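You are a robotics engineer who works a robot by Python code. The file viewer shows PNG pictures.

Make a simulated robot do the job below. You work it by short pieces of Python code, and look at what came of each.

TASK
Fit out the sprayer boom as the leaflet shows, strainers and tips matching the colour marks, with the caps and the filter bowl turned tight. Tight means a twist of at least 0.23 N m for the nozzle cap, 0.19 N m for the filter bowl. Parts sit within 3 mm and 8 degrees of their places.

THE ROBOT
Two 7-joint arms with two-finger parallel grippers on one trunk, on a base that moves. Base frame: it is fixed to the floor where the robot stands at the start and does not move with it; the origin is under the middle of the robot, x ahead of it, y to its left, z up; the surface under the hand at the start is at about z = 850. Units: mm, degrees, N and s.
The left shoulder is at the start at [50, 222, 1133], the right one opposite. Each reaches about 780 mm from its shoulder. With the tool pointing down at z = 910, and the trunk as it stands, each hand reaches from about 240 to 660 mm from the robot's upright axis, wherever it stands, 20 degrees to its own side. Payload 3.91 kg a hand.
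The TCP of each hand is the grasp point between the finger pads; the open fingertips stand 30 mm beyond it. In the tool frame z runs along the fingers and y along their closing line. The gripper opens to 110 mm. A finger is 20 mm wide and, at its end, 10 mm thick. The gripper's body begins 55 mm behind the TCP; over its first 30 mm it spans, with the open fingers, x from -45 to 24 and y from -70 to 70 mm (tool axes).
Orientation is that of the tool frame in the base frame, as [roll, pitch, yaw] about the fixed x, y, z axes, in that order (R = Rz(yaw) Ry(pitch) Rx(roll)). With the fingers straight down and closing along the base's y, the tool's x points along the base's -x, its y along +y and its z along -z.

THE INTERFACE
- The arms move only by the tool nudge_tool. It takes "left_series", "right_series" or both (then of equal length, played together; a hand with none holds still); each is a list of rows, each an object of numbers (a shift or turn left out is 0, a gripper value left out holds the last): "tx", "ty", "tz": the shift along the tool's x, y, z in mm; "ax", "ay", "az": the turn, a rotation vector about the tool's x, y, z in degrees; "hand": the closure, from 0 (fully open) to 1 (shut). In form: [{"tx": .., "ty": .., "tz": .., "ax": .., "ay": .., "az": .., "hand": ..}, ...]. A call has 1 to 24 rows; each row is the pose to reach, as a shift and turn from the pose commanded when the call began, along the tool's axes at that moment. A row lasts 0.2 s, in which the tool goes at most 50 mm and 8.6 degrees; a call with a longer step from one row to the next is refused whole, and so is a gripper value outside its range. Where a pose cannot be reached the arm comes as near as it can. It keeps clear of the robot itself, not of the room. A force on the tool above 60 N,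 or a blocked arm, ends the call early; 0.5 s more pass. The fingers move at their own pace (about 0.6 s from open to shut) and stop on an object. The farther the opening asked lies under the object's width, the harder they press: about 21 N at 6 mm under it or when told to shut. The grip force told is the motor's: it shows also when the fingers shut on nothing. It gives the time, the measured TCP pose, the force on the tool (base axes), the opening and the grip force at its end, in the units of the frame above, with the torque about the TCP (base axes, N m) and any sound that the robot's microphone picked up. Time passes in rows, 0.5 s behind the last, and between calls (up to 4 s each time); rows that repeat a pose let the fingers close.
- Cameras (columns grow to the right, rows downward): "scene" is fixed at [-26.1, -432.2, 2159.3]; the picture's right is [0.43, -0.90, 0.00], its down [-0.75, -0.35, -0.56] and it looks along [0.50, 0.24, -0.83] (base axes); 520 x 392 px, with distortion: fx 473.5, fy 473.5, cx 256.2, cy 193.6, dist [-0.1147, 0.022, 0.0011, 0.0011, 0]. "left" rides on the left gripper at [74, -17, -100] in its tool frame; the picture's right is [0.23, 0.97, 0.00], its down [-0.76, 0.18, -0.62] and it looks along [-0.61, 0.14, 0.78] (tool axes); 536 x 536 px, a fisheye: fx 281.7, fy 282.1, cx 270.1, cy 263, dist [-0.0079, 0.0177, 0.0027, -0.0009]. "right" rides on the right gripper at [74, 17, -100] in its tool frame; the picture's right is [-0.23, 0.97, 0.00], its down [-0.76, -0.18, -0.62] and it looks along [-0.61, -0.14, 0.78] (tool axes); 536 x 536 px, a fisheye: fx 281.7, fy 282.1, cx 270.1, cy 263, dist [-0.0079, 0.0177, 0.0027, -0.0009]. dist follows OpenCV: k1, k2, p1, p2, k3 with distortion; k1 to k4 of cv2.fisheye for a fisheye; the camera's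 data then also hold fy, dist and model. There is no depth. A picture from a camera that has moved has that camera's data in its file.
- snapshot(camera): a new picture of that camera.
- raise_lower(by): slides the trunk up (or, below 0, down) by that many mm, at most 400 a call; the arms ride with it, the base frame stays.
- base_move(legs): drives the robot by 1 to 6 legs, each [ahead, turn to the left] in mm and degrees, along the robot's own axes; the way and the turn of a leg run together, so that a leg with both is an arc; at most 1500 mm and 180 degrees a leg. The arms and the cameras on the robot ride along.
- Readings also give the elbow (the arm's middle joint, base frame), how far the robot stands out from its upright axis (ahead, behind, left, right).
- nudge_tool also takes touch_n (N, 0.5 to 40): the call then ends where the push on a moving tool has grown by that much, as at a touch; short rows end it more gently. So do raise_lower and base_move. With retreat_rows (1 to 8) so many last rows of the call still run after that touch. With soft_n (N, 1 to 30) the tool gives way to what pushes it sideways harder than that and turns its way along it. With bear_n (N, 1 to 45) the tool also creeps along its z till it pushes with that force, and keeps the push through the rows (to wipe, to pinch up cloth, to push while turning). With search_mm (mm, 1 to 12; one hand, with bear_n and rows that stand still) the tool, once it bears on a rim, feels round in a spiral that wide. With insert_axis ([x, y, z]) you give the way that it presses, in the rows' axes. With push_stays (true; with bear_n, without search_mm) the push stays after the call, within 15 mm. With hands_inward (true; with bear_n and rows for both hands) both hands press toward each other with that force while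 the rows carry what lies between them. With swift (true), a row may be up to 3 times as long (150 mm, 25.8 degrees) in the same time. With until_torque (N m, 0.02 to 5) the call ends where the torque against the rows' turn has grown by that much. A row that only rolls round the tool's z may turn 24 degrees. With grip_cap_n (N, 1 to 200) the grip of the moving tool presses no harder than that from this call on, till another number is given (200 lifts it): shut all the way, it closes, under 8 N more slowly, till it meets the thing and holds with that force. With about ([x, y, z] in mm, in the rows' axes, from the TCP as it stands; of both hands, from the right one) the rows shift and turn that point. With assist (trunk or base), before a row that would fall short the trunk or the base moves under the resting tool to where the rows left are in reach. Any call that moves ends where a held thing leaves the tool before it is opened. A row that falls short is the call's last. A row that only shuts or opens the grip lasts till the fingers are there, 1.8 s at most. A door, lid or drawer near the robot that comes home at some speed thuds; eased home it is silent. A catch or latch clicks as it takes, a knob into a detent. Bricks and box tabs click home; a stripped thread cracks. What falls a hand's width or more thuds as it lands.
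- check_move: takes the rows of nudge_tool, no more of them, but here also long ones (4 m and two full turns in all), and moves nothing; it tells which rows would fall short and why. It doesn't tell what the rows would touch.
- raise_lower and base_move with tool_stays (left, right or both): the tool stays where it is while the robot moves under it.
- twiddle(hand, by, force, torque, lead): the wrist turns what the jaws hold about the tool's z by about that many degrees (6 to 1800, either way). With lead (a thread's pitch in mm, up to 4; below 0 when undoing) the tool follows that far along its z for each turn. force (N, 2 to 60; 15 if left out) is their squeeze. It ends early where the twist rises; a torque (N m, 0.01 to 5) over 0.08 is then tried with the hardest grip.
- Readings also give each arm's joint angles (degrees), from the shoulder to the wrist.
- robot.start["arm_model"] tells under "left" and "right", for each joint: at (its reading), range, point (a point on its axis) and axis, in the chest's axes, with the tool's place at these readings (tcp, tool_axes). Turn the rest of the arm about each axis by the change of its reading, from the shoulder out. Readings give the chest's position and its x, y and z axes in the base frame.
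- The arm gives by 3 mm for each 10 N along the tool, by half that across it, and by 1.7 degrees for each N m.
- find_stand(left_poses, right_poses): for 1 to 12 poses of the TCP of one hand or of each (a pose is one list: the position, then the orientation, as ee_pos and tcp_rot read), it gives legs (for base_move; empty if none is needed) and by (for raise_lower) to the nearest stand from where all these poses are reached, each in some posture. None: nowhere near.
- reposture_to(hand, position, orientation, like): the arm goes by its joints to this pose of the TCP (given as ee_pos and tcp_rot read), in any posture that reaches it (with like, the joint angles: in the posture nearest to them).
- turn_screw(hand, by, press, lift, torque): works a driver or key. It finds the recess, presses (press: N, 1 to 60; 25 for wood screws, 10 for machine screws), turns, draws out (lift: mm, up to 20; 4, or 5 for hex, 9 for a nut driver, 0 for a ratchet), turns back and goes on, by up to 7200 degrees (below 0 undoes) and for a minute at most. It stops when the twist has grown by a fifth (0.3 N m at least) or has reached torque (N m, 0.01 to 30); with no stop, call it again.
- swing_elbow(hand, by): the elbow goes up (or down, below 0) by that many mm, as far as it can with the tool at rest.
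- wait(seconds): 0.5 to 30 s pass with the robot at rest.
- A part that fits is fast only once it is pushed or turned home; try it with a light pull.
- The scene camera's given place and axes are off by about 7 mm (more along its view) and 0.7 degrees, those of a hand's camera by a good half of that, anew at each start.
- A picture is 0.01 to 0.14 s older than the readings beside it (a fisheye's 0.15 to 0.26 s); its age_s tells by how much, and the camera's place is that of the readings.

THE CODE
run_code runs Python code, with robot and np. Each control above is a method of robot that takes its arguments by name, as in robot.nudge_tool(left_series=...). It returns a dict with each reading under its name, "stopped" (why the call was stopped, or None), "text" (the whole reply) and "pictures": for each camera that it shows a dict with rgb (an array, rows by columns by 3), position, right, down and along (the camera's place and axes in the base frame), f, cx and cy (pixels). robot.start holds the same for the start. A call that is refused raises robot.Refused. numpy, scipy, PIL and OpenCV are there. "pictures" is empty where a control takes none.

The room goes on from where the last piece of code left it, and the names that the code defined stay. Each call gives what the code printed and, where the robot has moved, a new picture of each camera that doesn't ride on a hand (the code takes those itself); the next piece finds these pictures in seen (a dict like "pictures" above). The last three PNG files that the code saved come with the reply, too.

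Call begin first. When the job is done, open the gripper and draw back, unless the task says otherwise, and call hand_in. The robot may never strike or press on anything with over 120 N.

Request:
begin()

```text
The code runs in /workdir/runs/start0.
time: 0.0
left_ee_pos: [432.6, 198.9, 1223.9]
left_tcp_rot: [180.0, 0.0, -179.9]
left_wrist_force: [0.2, -0.1, -0.8]
left_torque: [0.01, 0.0, -0.03]
left_gripper_width: 110.0
left_finger_force: 0.1
left_joint angles: [126.4, 36.2, -90.3, 79.7, -63.1, 115.2, -130.3]
left_elbow: [255.1, 380.1, 1282.8]
right_ee_pos: [507.9, -169.9, 1104.3]
right_tcp_rot: [-180.0, 0.0, -180.0]
right_wrist_force: [0.1, 0.3, -0.3]
right_torque: [0.01, 0.01, -0.01]
right_gripper_width: 110.2
right_finger_force: 0.1
right_joint angles: [96.9, 28.5, -68.8, 75.0, 89.7, -115.2, 47.6]
right_elbow: [319.1, -351.7, 1171.4]
trunk travel left (down, up): [-375.0, 107.0]
robot x, y, heading: [0.0, 1.0, -0.1]
stands out: [556.0, 293.0, 444.0, 420.0]
chest position: [0.6, 0.2, 1133.3]
chest axes: [[1.0, 0.0, 0.0], [0.0, 1.0, 0.0], [0.0, 0.0, 1.0]]
at 0 s; pictures: scene
```

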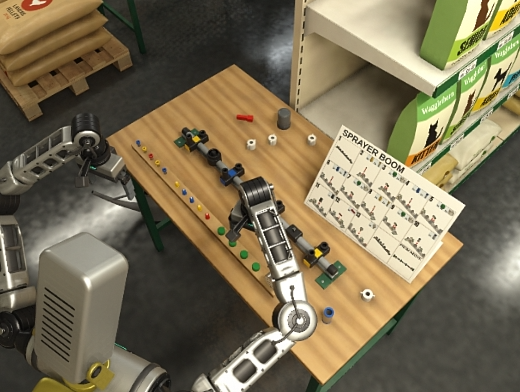

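```python
from PIL import Image
import cv2, json
print({k:v for k,v in robot.start.items() if k not in('pictures','text')})
def save(p,name,scale=2,box=None):
    im=Image.fromarray(p['rgb'])
    if box: im=im.crop(box)
    im=im.resize((int(im.width*scale),int(im.height*scale)),Image.LANCZOS); im.save(name)
s=robot.snapshot(camera='scene'); 
print(s.keys())
l=robot.snapshot(camera='left'); r=robot.snapshot(camera='right')
print({k:v for k,v in l['pictures']['left'].items() if k!='rgb'})
save(s['pictures']['scene'],'s.png',3);save(l['pictures']['left'],'l.png');save(r['pictures']['right'],'r.png')
```

```text
{'stopped': None, 'time': 0.0, 'left_ee_pos': [432.6, 198.9, 1223.9], 'left_tcp_rot': [180.0, 0.0, -179.9], 'left_wrist_force': [0.2, -0.1, -0.8], 'left_torque': [0.01, 0.0, -0.03], 'left_gripper_width': 110.0, 'left_finger_force': 0.1, 'left_joint angles': [126.4, 36.2, -90.3, 79.7, -63.1, 115.2, -130.3], 'left_elbow': [255.1, 380.1, 1282.8], 'right_ee_pos': [507.9, -169.9, 1104.3], 'right_tcp_rot': [-180.0, 0.0, -180.0], 'right_wrist_force': [0.1, 0.3, -0.3], 'right_torque': [0.01, 0.01, -0.01], 'right_gripper_width': 110.2, 'right_finger_force': 0.1, 'right_joint angles': [96.9, 28.5, -68.8, 75.0, 89.7, -115.2, 47.6], 'right_elbow': [319.1, -351.7, 1171.4], 'trunk travel left (down, up)': [-375.0, 107.0], 'robot x, y, heading': [0.0, 1.0, -0.1], 'stands out': [556.0, 293.0, 444.0, 420.0], 'chest position': [0.6, 0.2, 1133.3], 'chest axes': [[1.0, 0.0, 0.0], [0.0, 1.0, 0.0], [0.0, 0.0, 1.0]], 'arm_model': {'left': {'at': [126.42, 36.16, -90.3, 79.74, -63.06, 115.16, -130.27], 'range': [[-66.0, 170.0], [-23.0, 147.0], [-147.0, 147.0], [2.0, 144.0], [-164.0, 164.0], [-115.0, 115.0], [-172.0, 172.0]], 'point': [[50.0, 157.8, 0.0], [50.0, 222.2, 0.0], [108.0, 274.9,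 42.8], [252.9, 381.7, 149.6], [318.0, 332.6, 197.0], [432.7, 197.6, 280.5], [432.8, 197.6, 225.5]], 'axis': [[0.0, -1.0, 0.0], [-0.5938, 0.0, 0.8046], [-0.6496, -0.5901, -0.4794], [0.5912, 0.0043, -0.8065], [-0.586, 0.6894, -0.4259], [0.7619, 0.6477, 0.0002], [-0.0007, 0.0006, 1.0]], 'slides': [False, False, False, False, False, False, False], 'tcp': [432.9, 197.5, 90.5], 'tool_axes': [[-1.0, -0.0017, -0.0007], [-0.0017, 1.0, -0.0006], [0.0007, -0.0006, -1.0]]}, 'right': {'at': [96.89, 28.51, -68.82, 75.02, 89.7, -115.16, 47.59], 'range': [[-66.0, 170.0], [-23.0, 147.0], [-147.0, 147.0], [2.0, 144.0], [-164.0, 164.0], [-115.0, 115.0], [-172.0, 172.0]], 'point': [[50.0, -157.8, 0.0], [50.0, -222.2, 0.0], [127.9, -264.8, 9.4], [317.6, -347.9, 39.6], [388.7, -299.8, 78.7], [508.2, -168.9, 162.0], [508.2, -168.9, 107.0]], 'axis': [[0.0, -1.0, 0.0], [0.1199, 0.0, -0.9928], [0.8724, -0.4772, 0.1054], [-0.283, -0.3174, 0.9051], [0.6105, 0.6682, 0.4253], [0.7383, -0.6745, 0.0], [0.0, 0.0, -1.0]], 'slides': [False, False, False, False, False, False, False], 'tcp': [508.2, -168.9, -28.0], 'tool_axes': [[-1.0, 0.0, 0.0], [0.0, 1.0, 0.0], [0.0, 0.0, -1.0]]}}}
dict_keys(['stopped', 'text', 'taken', 'pictures'])
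{'position': array([ 359.3,  179.7, 1322.5]), 'right': array([-2.285e-01,  9.736e-01, -7.000e-04]), 'down': array([0.7608, 0.1789, 0.6239]), 'along': array([ 0.6075,  0.142 , -0.7815]), 'f': 281.7, 'cx': 270.1, 'cy': 263.0, 'fy': 282.1, 'dist': array([-0.0079,  0.0177,  0.0027, -0.0009]), 'model': 'fisheye', 'age_s': 0.25}
at 0 s; pictures: s.png, l.png, r.png
```

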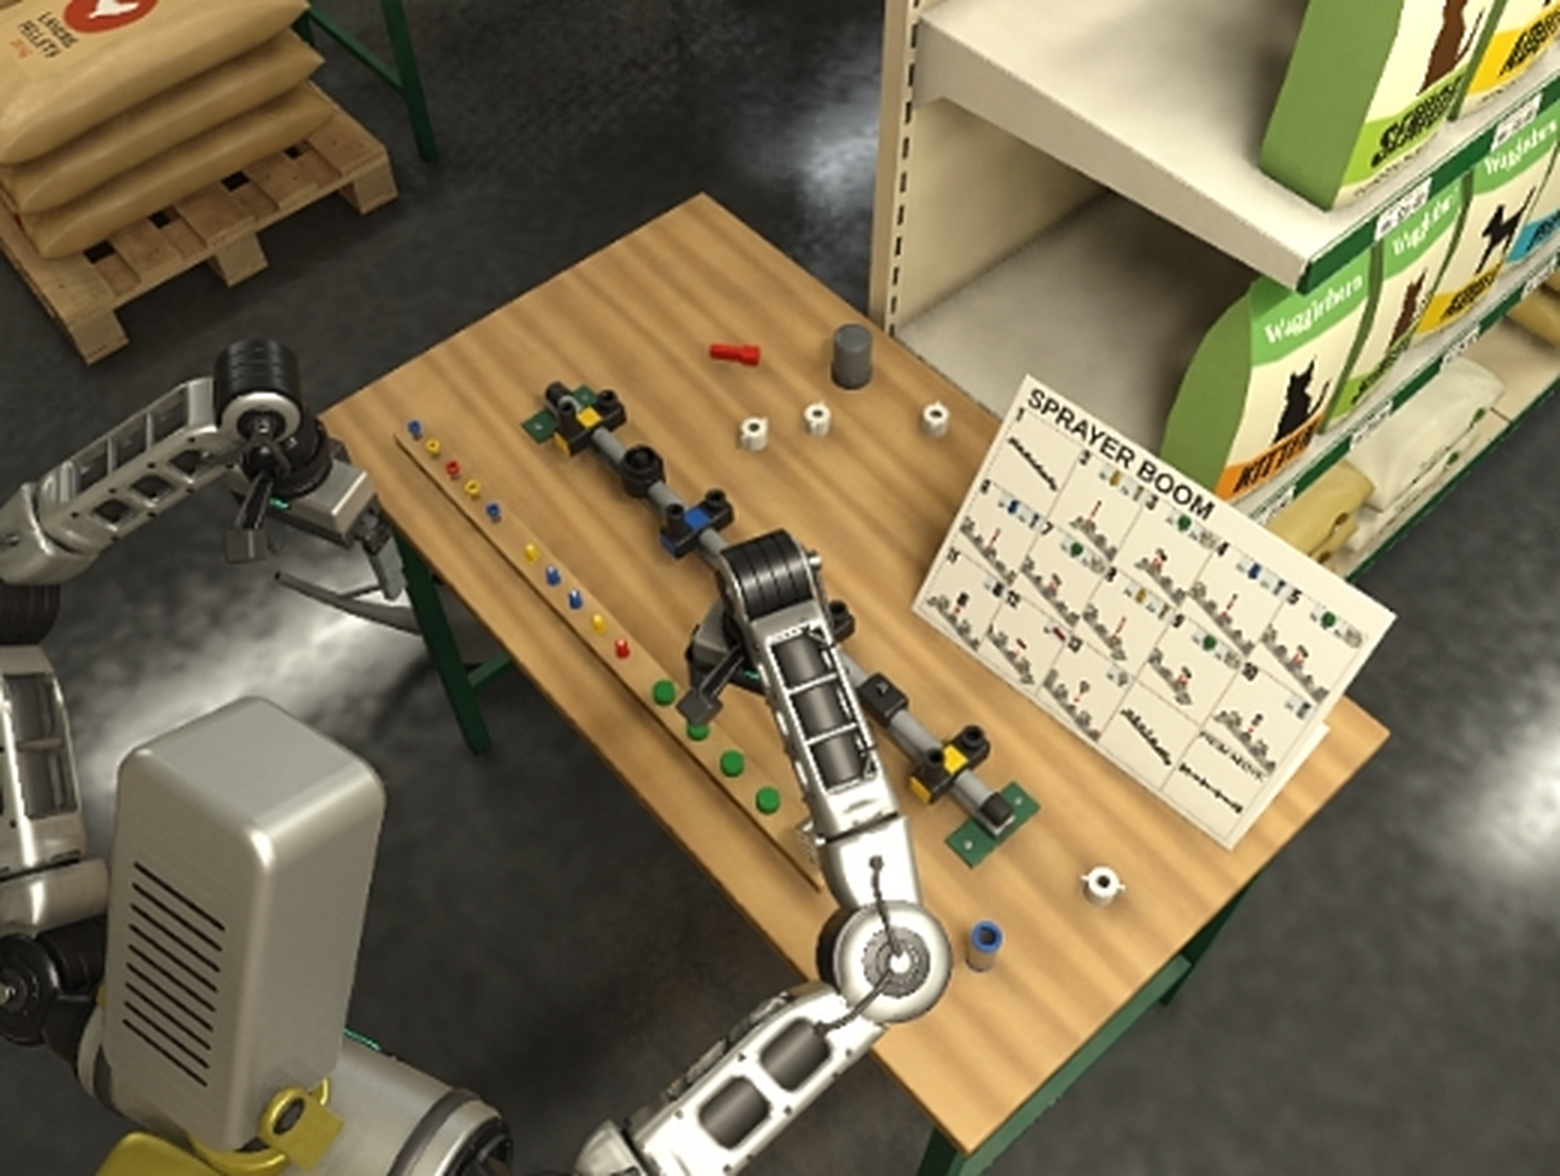

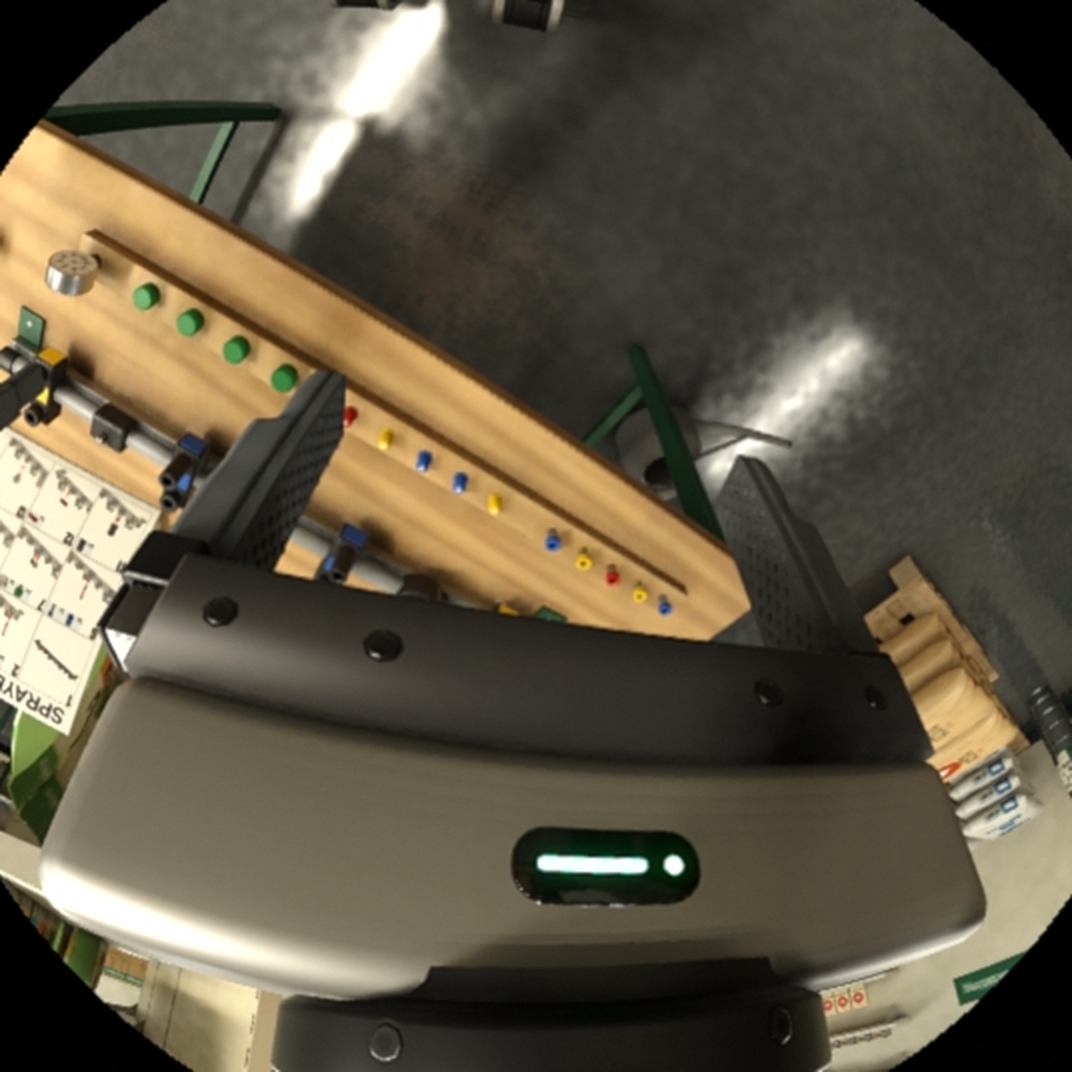

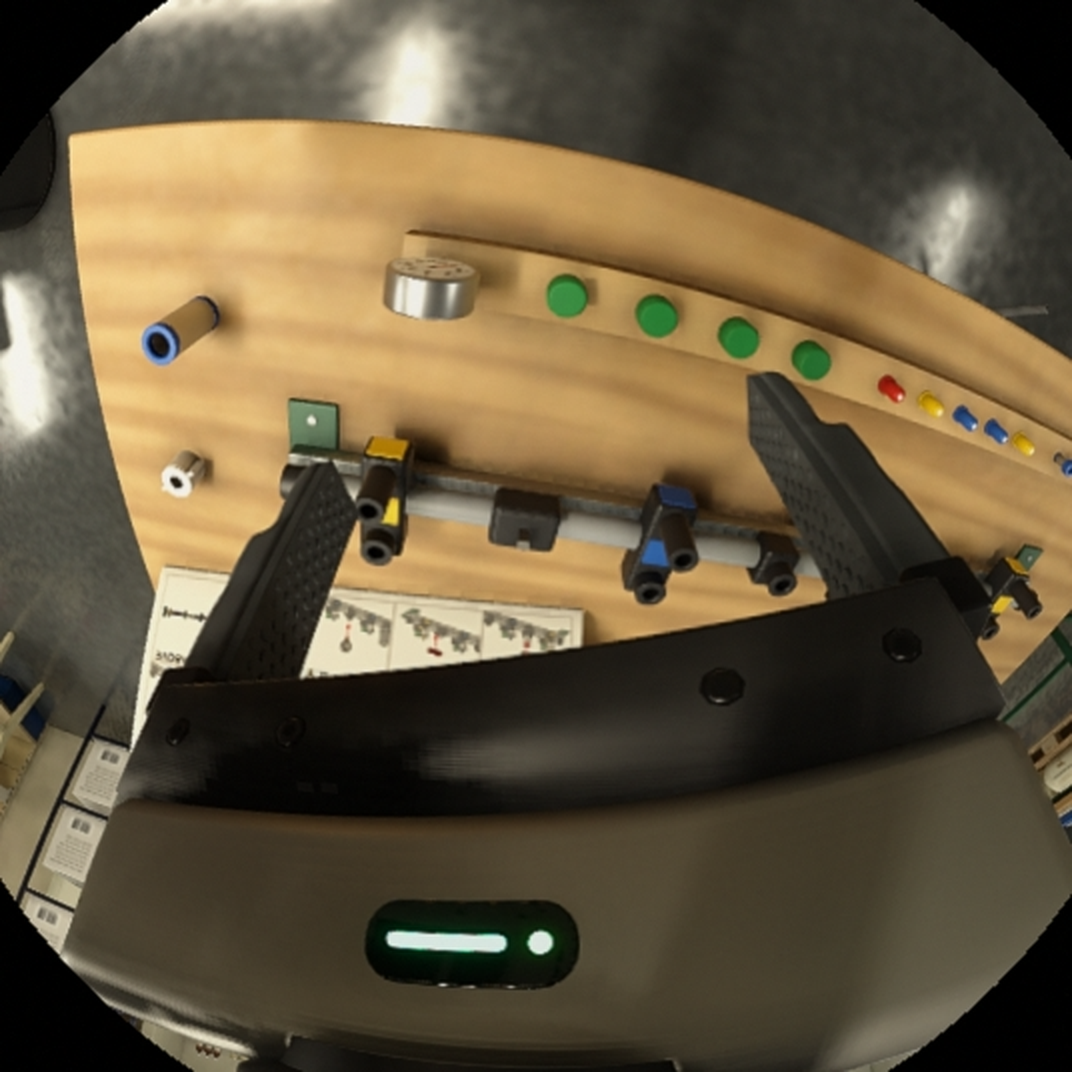

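```python
from scipy.spatial.transform import Rotation as Rot
np.set_printoptions(precision=2,suppress=True,linewidth=160)
def Rm(rpy): return Rot.from_euler('xyz',rpy,degrees=True).as_matrix()
def rpy(R): return Rot.from_matrix(R).as_euler('xyz',degrees=True)
def Kof(p): return np.array([[p['f'],0,p['cx']],[0,p.get('fy',p['f']),p['cy']],[0,0,1.]])
def Rc(p):
    M=np.array([p['right'],p['down'],p['along']],float)
    u,_,vt=np.linalg.svd(M); return u@vt
def ray(p,uv):
    uv=np.array(uv,float).reshape(-1,1,2)
    if p.get('model')=='fisheye':
        x=(uv[:,0,0]-p['cx'])/p['f']; y=(uv[:,0,1]-p['cy'])/p['fy']
        td=np.hypot(x,y); t=td.copy(); k=p['dist']
        for i in range(20):
            t=td/(1+k[0]*t**2+k[1]*t**4+k[2]*t**6+k[3]*t**8)
        s=np.sin(t)/np.maximum(td,1e-9)
        d=np.stack([x*s,y*s,np.cos(t)],1)
    else:
        n=cv2.undistortPoints(uv,Kof(p),np.array(p['dist'],float))[:,0]
        d=np.c_[n,np.ones(len(n))]; d/=np.linalg.norm(d,axis=1)[:,None]
    return d@Rc(p)
def proj(p,X):
    X=np.array(X,float).reshape(-1,3); c=(X-p['position'])@Rc(p).T
    if p.get('model')=='fisheye':
        r=np.hypot(c[:,0],c[:,1]); t=np.arctan2(r,c[:,2]); k=p['dist']
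        td=t*(1+k[0]*t**2+k[1]*t**4+k[2]*t**6+k[3]*t**8); s=td/np.maximum(r,1e-9)
        return np.stack([p['cx']+p['f']*c[:,0]*s,p['cy']+p['fy']*c[:,1]*s],1)
    return cv2.projectPoints(c,np.zeros(3),np.zeros(3),Kof(p),np.array(p['dist'],float))[0][:,0]
def onz(p,uv,z):
    d=ray(p,uv); t=(z-p['position'][2])/d[:,2]; return p['position']+d*t[:,None]
def tri(obs):
    A=np.zeros((3,3));b=np.zeros(3)
    for p,uv in obs:
        d=ray(p,uv)[0]; M=np.eye(3)-np.outer(d,d); A+=M; b+=M@p['position']
    X=np.linalg.solve(A,b); return X,[np.round(proj(p,X)[0]-uv,1) for p,uv in obs]
S0=s['pictures']['scene']; L0=l['pictures']['left']; R0=r['pictures']['right']
def u3(a,k=3): return (np.array(a,float)+.5)/k-.5
print('leaflet bottom',onz(S0,u3([[913,607],[1232,848]]),850))
print('table',onz(S0,u3([[702,193],[1390,735],[970,1152],[320,415]]),850))
print('things',onz(S0,u3([[735,355],[850,375],[753,440],[817,425],[935,425],[1102,893],[982,960],[540,427],[968,846],[1018,801],[398,437],[820,888]]),850))
print('leaflet top',onz(S0,u3([[1028,375],[1395,615]]),1000),onz(S0,u3([[1028,375],[1395,615]]),1050))
print(tri([(S0,u3([968,846])),(R0,u3([311,421],2)),(L0,u3([29,324],2))]))
print(tri([(S0,u3([768,798])),(R0,u3([567,295],2)),(L0,u3([146,296],2))]))
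print(tri([(S0,u3([987,936])),(R0,u3([160,343],2))]))
```

```text
leaflet bottom [[ 807.56 -212.37  850.  ]
 [ 678.07 -610.52  850.  ]]
table [[1314.51  304.8   850.  ]
 [ 874.48 -731.87  850.  ]
 [ 294.59 -477.25  850.  ]
 [ 757.79  547.91  850.  ]]
things [[1060.72  129.46  850.  ]
 [1091.33  -13.78  850.  ]
 [ 946.22   49.38  850.  ]
 [1000.17  -10.04  850.  ]
 [1061.22 -138.38  850.  ]
 [ 577.87 -505.88  850.  ]
 [ 465.16 -423.01  850.  ]
 [ 855.46  290.75  850.  ]
 [ 568.9  -368.57  850.  ]
 [ 636.21 -396.93  850.  ]
 [ 769.23  439.52  850.  ]
 [ 466.28 -253.67  850.  ]]
leaflet top [[1047.89 -238.22 1000.  ]
 [ 907.98 -674.66 1000.  ]] [[1001.57 -246.58 1050.  ]
 [ 867.69 -664.2  1050.  ]]
(array([ 577.38, -367.22,  838.98]), [array([ 0.2, -1.1]), array([-1.2,  0.3]), array([ 0.7, -1.3])])
(array([ 528.32, -162.95,  861.94]), [array([-1.6, -1.2]), array([-5.8,  1.7]), array([ 1.2, -1. ])])
(array([ 469.74, -418.57,  893.77]), [array([-0.6,  0.7]), array([-0. ,  1.8])])
at 0 s; pictures: none, as the robot has not moved
```

```python
ST=dict(robot.start)
def upd(r):
    for k,v in r.items():
        if k not in('pictures',): ST[k]=v
    return r
def pose(h): return np.array(ST[h+'_ee_pos'],float),Rm(ST[h+'_tcp_rot'])
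def mkrows(h,pos,R=None,step=35,astep=7,hand=None,minrows=1,frm=None):
    p0,R0_=pose(h) if frm is None else frm
    if R is None: R=R0_
    d=R0_.T@(np.array(pos,float)-p0); rv=Rot.from_matrix(R0_.T@R).as_rotvec(degrees=True)
    n=int(max(minrows,np.ceil(np.linalg.norm(d)/step),np.ceil(np.linalg.norm(rv)/astep)))
    rows=[]
    for i in range(1,n+1):
        f=i/n; row=dict(zip(['tx','ty','tz','ax','ay','az'],[float(x) for x in np.r_[d*f,rv*f]]))
        if hand is not None: row['hand']=float(hand)
        rows.append(row)
    return rows
def brief(h,r=None):
    print(h,'t',ST['time'],'pos',ST[h+'_ee_pos'],'rot',ST[h+'_tcp_rot'],'F',ST[h+'_wrist_force'],'T',ST[h+'_torque'],'w',ST[h+'_gripper_width'],'gf',ST[h+'_finger_force'],'stop',ST['stopped'])
def nudge(h,rows,**kw):
    return upd(robot.nudge_tool(**{h+'_series':rows},**kw))
def goto(h,pos,R=None,step=35,astep=7,hand=None,minrows=1,quiet=False,**kw):
    if R is None: R=pose(h)[1]
    for it in range(6):
        rows=mkrows(h,pos,R,step,astep,hand,minrows)
        r=nudge(h,rows[:24],**kw)
        if r['stopped'] or len(rows)<=24: break
    if not quiet: brief(h)
    return r
def check(h,pos,R=None):
    rows=mkrows(h,pos,R,1e4,1e4,minrows=6)
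    return robot.check_move(**{h+'_series':rows})['text']
def Rzx(z,xh):
    z=np.array(z,float);z/=np.linalg.norm(z);x=np.array(xh,float);x-=z*(x@z);x/=np.linalg.norm(x);return np.c_[x,np.cross(z,x),z]
def snap(h): return robot.snapshot(camera=h)['pictures'][h]
def view(p,center,nrm,up,w,h,s,interp=cv2.INTER_CUBIC):
    # orthorectified picture of a plane; s px/mm
    nrm=np.array(nrm,float);nrm/=np.linalg.norm(nrm);up=np.array(up,float);up-=nrm*(up@nrm);up/=np.linalg.norm(up);rt=np.cross(up,nrm)
    W,H=int(w*s),int(h*s);u,v=np.meshgrid((np.arange(W)-W/2)/s,(np.arange(H)-H/2)/s)
    X=np.array(center,float)+u[...,None]*rt-v[...,None]*up
    uv=proj(p,X.reshape(-1,3)).reshape(H,W,2).astype(np.float32)
    return cv2.remap(p['rgb'],uv[...,0],uv[...,1],interp)
def sv(a,name): Image.fromarray(a).save(name)
Rv=Rzx([0.81,-0.26,-0.52],[0,0,-1])
print(check('right',[640,-385,1130],Rv))
```

```text
every row is in reach
at 0 s; pictures: scene
```

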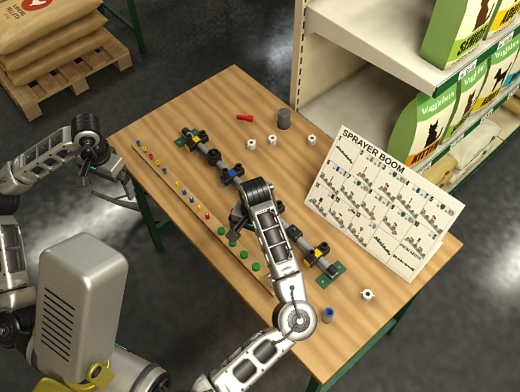

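```python
goto('right',[660,-392,1115],Rv)
robot.wait(seconds=0.5)
p=snap('right');P1=p
save(p,'r.png',2)
```

```text
right t 2.3 pos [660.6, -391.3, 1115.3] rot [-179.8, 58.7, 162.4] F [-1.1, 0.7, 0.3] T [0.02, 0.0, -0.04] w 110.2 gf 0.1 stop None
at 3 s; pictures: scene, r.png
```

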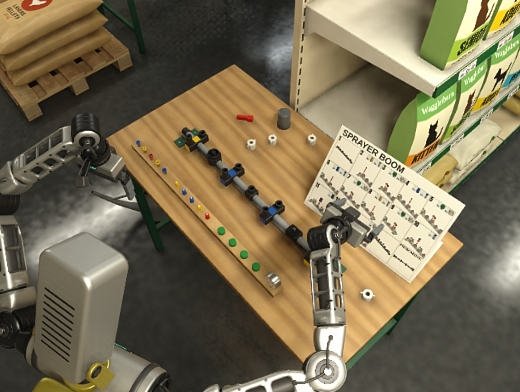

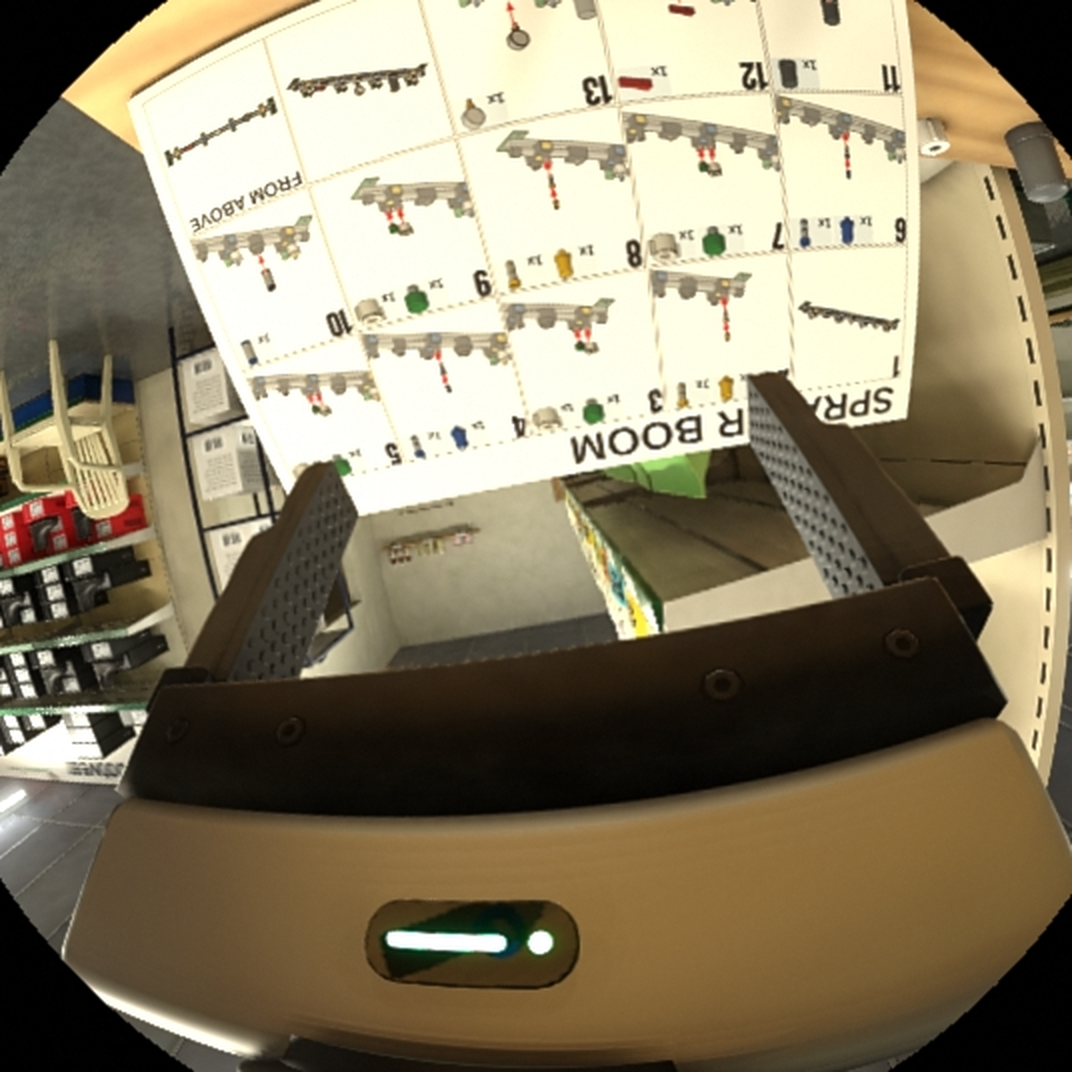

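```python
TL=tri([(S0,u3([1028,375])),(P1,u3([908,420],2))]);BR=tri([(S0,u3([1232,848])),(P1,u3([128,98],2))])
print(TL,BR)
TL=TL[0];BR=BR[0]
BL=onz(S0,u3([913,607]),BR[2])[0]
print(BL,np.linalg.norm(BL-BR),np.linalg.norm(TL-BL),(TL-BL)@(BR-BL)/400/300)
LC=(TL+BR)/2; Lr=(BR-BL)/np.linalg.norm(BR-BL); Lu=(TL-BL); Lu-=Lr*(Lu@Lr); Lu/=np.linalg.norm(Lu); Ln=np.cross(Lr,Lu)
print(LC,Lr,Lu,Ln)
sv(view(P1,LC,Ln,Lu,460,340,3.2),'a.png')
```

```text
(array([ 937.6 , -252.9 , 1117.63]), [array([-1.7, -0.2]), array([-3.6,  0.6])]) (array([ 682.12, -612.15,  834.69]), [array([-0.5,  1.1]), array([2.1, 1.8])])
[ 817.31 -209.8   834.69] 424.4527686543511 310.4639461323489 0.008992095677882134
[ 809.86 -432.53  976.16] [-0.32 -0.95  0.  ] [ 0.39 -0.13  0.91] [-0.86  0.29  0.41]
at 3 s; pictures: a.png
```

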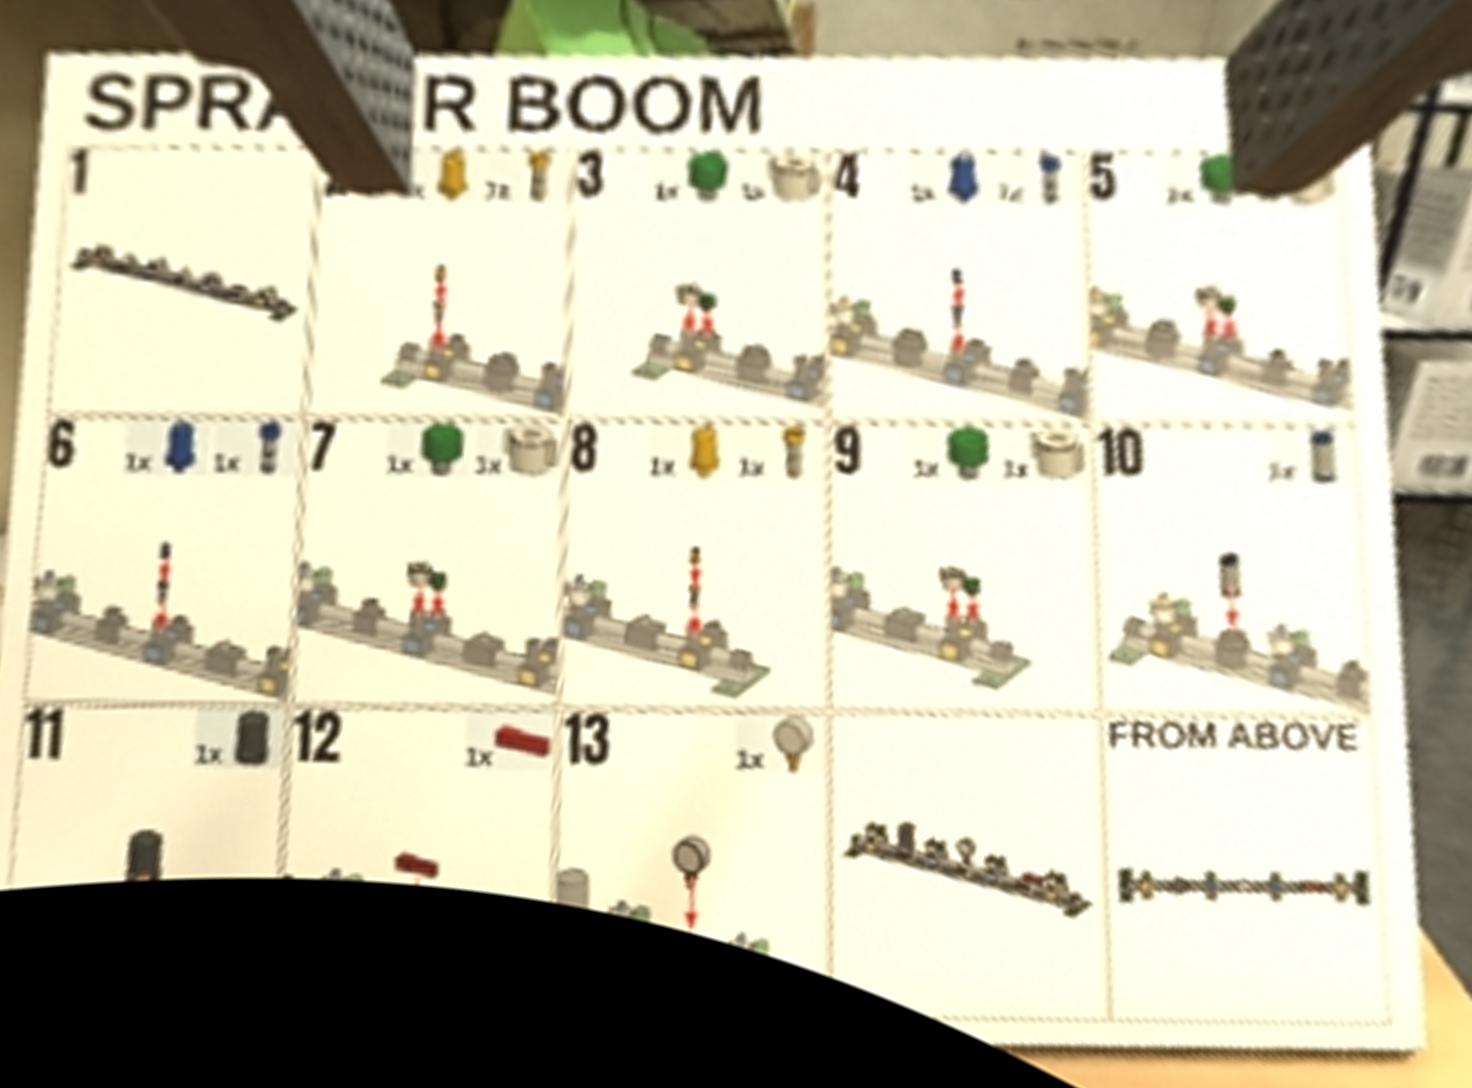

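```python
CAM={'right':np.array([74,17,-100.]),'left':np.array([74,-17,-100.])}
def leafpose(u,v,dist,tilt):
    t=np.radians(tilt); z=-Ln*np.cos(t)+Lu*np.sin(t); R=Rzx(z,-Lu)
    c=LC+Lr*u+Lu*v+Ln*dist
    return c-R@CAM['right'],R,c
for u,v in [(-120,60),(0,60),(120,60),(-120,-30),(0,-30),(120,-30),(-120,-60),(120,-60)]:
    pos,R,c=leafpose(u,v,160,0)
    print(u,v,pos,c,check('right',pos,R))
```

```text
-120 60 [ 843.1  -335.04 1122.98] [ 733.26 -280.19 1096.69] right hand would fall short: row 5, 6 (row 5: the arm is stretched; short by 25.0 mm and 1.0 degrees; no clear posture reaches the last pose from here; it does with the base 100.0 mm ahead and 0.0 to the left; with assist the robot looks for a place from which the rows are in reach)
0 60 [ 804.88 -448.79 1122.98] [ 695.04 -393.94 1096.69] right hand would fall short: row 5, 6 (row 5: the arm is stretched; short by 9.0 mm and 0.0 degrees; no clear posture reaches the last pose from here; it does with the base 100.0 mm ahead and 0.0 to the left; with assist the robot looks for a place from which the rows are in reach)
120 60 [ 766.66 -562.54 1122.98] [ 656.81 -507.7  1096.69] right hand would fall short: row 5, 6 (row 5: the arm is stretched; short by 15.0 mm and 1.0 degrees; no clear posture reaches the last pose from here; it does with the base 100.0 mm ahead and 0.0 to the left; with assist the robot looks for a place from which the rows are in reach)
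-120 -30 [ 807.99 -323.24 1040.95] [ 698.15 -268.4  1014.66] right hand would fall short: row 6 (row 6: joint 4 at its end (1 is at the shoulder); short by 11.0 mm and 0.0 degrees; no clear posture reaches the last pose from here; it does with the base 100.0 mm ahead and 0.0 to the left; with assist the robot looks for a place from which the rows are in reach)
0 -30 [ 769.77 -436.99 1040.95] [ 659.93 -382.15 1014.66] every row is in reach
120 -30 [ 731.55 -550.74 1040.95] [ 621.71 -495.9  1014.66] every row is in reach
-120 -60 [ 796.29 -319.31 1013.61] [ 686.45 -264.47  987.32] every row is in reach
120 -60 [ 719.85 -546.81 1013.61] [ 610.   -491.97  987.32] every row is in reach
at 3 s; pictures: scene
```

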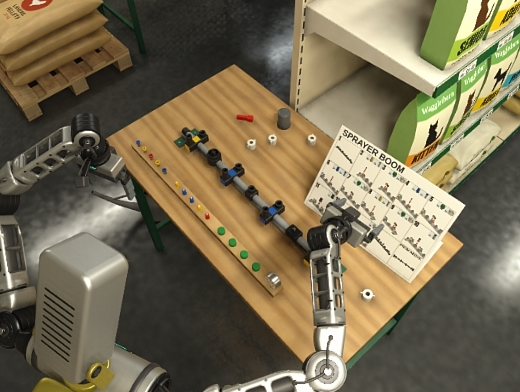

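```python
LP=[]
for i,(u,v) in enumerate([(-90,-50),(110,-50)]):
    pos,R,c=leafpose(u,v,175,-14)
    goto('right',pos,R,step=25,touch_n=None) if False else goto('right',pos,R,step=25)
    robot.wait(seconds=0.5); p=snap('right');LP.append(p)
    sv(view(p,LC+Lr*u+Lu*(-55),Ln,Lu,270,200,5.5),f'a{i}.png')
```

```text
right t 4.7 pos [773.1, -348.3, 1004.2] rot [179.8, 51.8, 161.6] F [0.3, 0.9, 0.6] T [-0.01, 0.01, 0.01] w 110.2 gf 0.1 stop None
right t 7.5 pos [715.2, -534.1, 999.4] rot [-179.9, 51.9, 161.3] F [0.1, 0.1, -0.4] T [0.0, 0.04, -0.01] w 110.2 gf 0.0 stop None
at 8 s; pictures: scene, a0.png, a1.png
```

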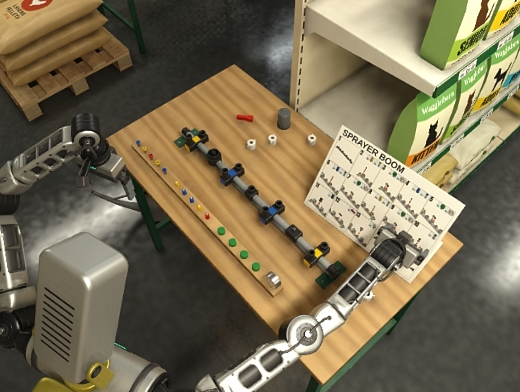

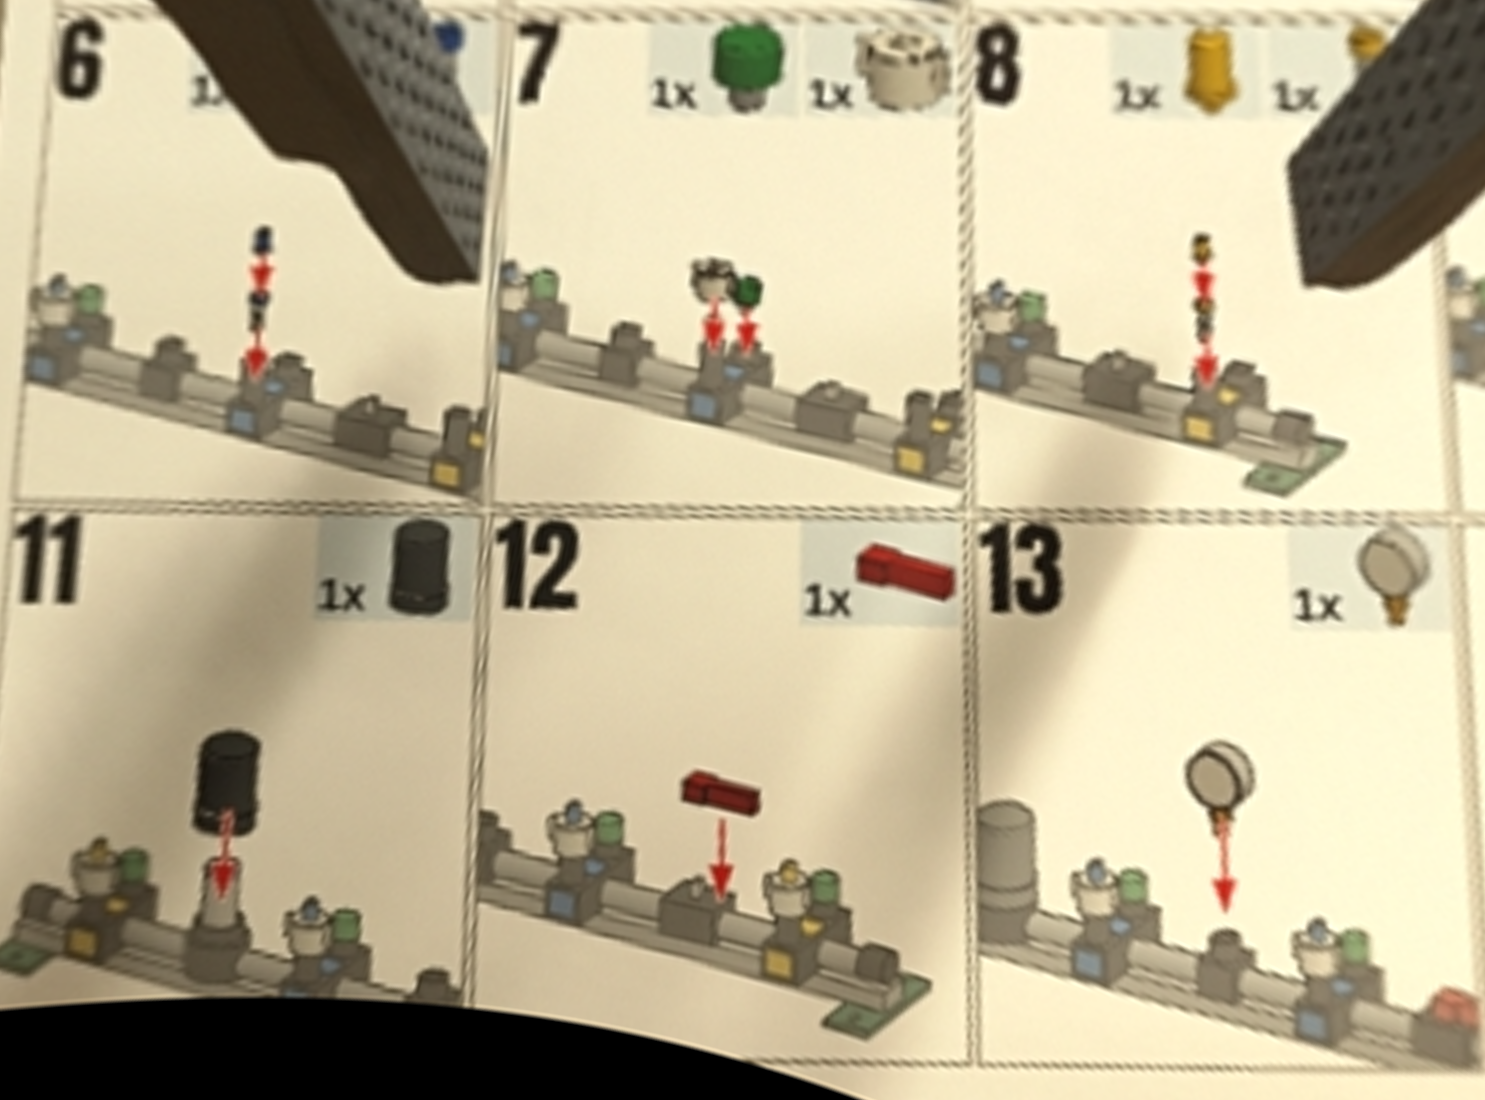

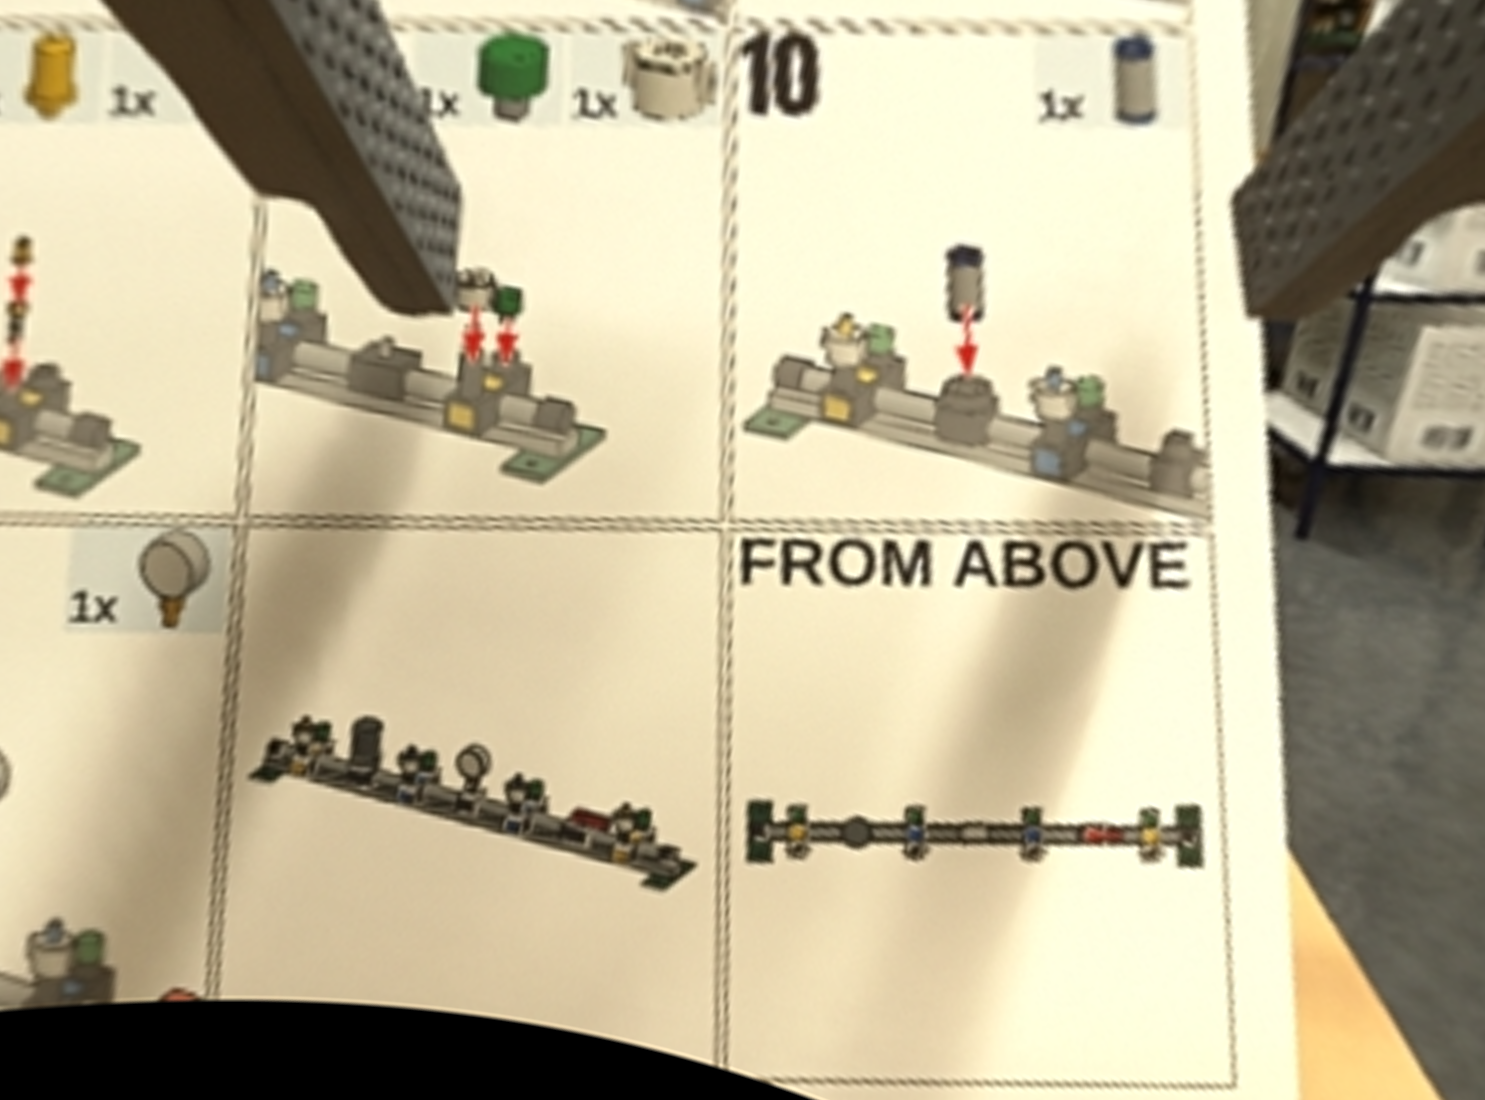

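```python
p0,R_=pose('right')
goto('right',p0+Ln*90+np.array([0,0,80]),R_)
RD=Rm([180,0,180])
goto('right',[470,-300,1130],RD)
goto('left',[430,200,1180],Rzx([-0.75,-0.1,-0.66],[-1,0,1]))
robot.wait(seconds=0.5)
pl=snap('left');pr=snap('right');save(pl,'l.png');save(pr,'r.png')
print(ST['text'])
```

```text
right t 9.5 pos [637.1, -509.1, 1116.0] rot [-179.8, 51.9, 161.3] F [0.4, -0.1, 0.7] T [0.01, 0.02, 0.01] w 110.2 gf 0.0 stop None
right t 11.6 pos [470.4, -299.1, 1130.6] rot [180.0, 0.0, 179.8] F [1.2, -0.2, -0.5] T [0.01, 0.01, -0.01] w 110.2 gf 0.0 stop None
left t 12.9 pos [430.5, 198.0, 1197.2] rot [-176.5, -27.9, -179.8] F [-0.2, -0.7, 0.1] T [0.04, 0.03, 0.01] w 110.0 gf 0.0 stop None
time: 12.9
left_ee_pos: [430.5, 198.0, 1197.2]
left_tcp_rot: [-176.5, -27.9, -179.8]
left_wrist_force: [-0.2, -0.7, 0.1]
left_torque: [0.04, 0.03, 0.01]
left_gripper_width: 110.0
left_finger_force: 0.0
left_joint angles: [140.8, 16.8, -145.3, 61.4, -19.2, 115.3, -155.9]
left_elbow: [241.6, 298.1, 1346.0]
left hand out of reach, approached as far as the arm can: row 5 (row 5: joint 3, 6 at its end (1 is at the shoulder); short by 5.0 mm and 7.0 degrees)
right_ee_pos: [470.8, -299.0, 1130.6]
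right_tcp_rot: [179.9, 0.0, 179.7]
right_wrist_force: [-0.5, -0.3, -0.9]
right_torque: [-0.05, -0.02, 0.02]
right_gripper_width: 110.2
right_finger_force: 0.0
right_joint angles: [110.9, 49.9, -85.1, 82.5, 101.5, -112.2, 35.8]
right_elbow: [241.6, -436.2, 1208.5]
left joints allow a turn about the tool's z of: [10.0, -320.0]
trunk travel left (down, up): [-375.0, 107.0]
robot x, y, heading: [0.0, 1.0, -0.1]
stands out: [574.0, 293.0, 368.0, 500.0]
chest position: [0.9, -0.2, 1132.3]
chest axes: [[1.0, 0.0001, 0.0], [-0.0001, 1.0, -0.0003], [0.0, 0.0003, 1.0]]
at 13 s; pictures: scene, l.png, r.png
```

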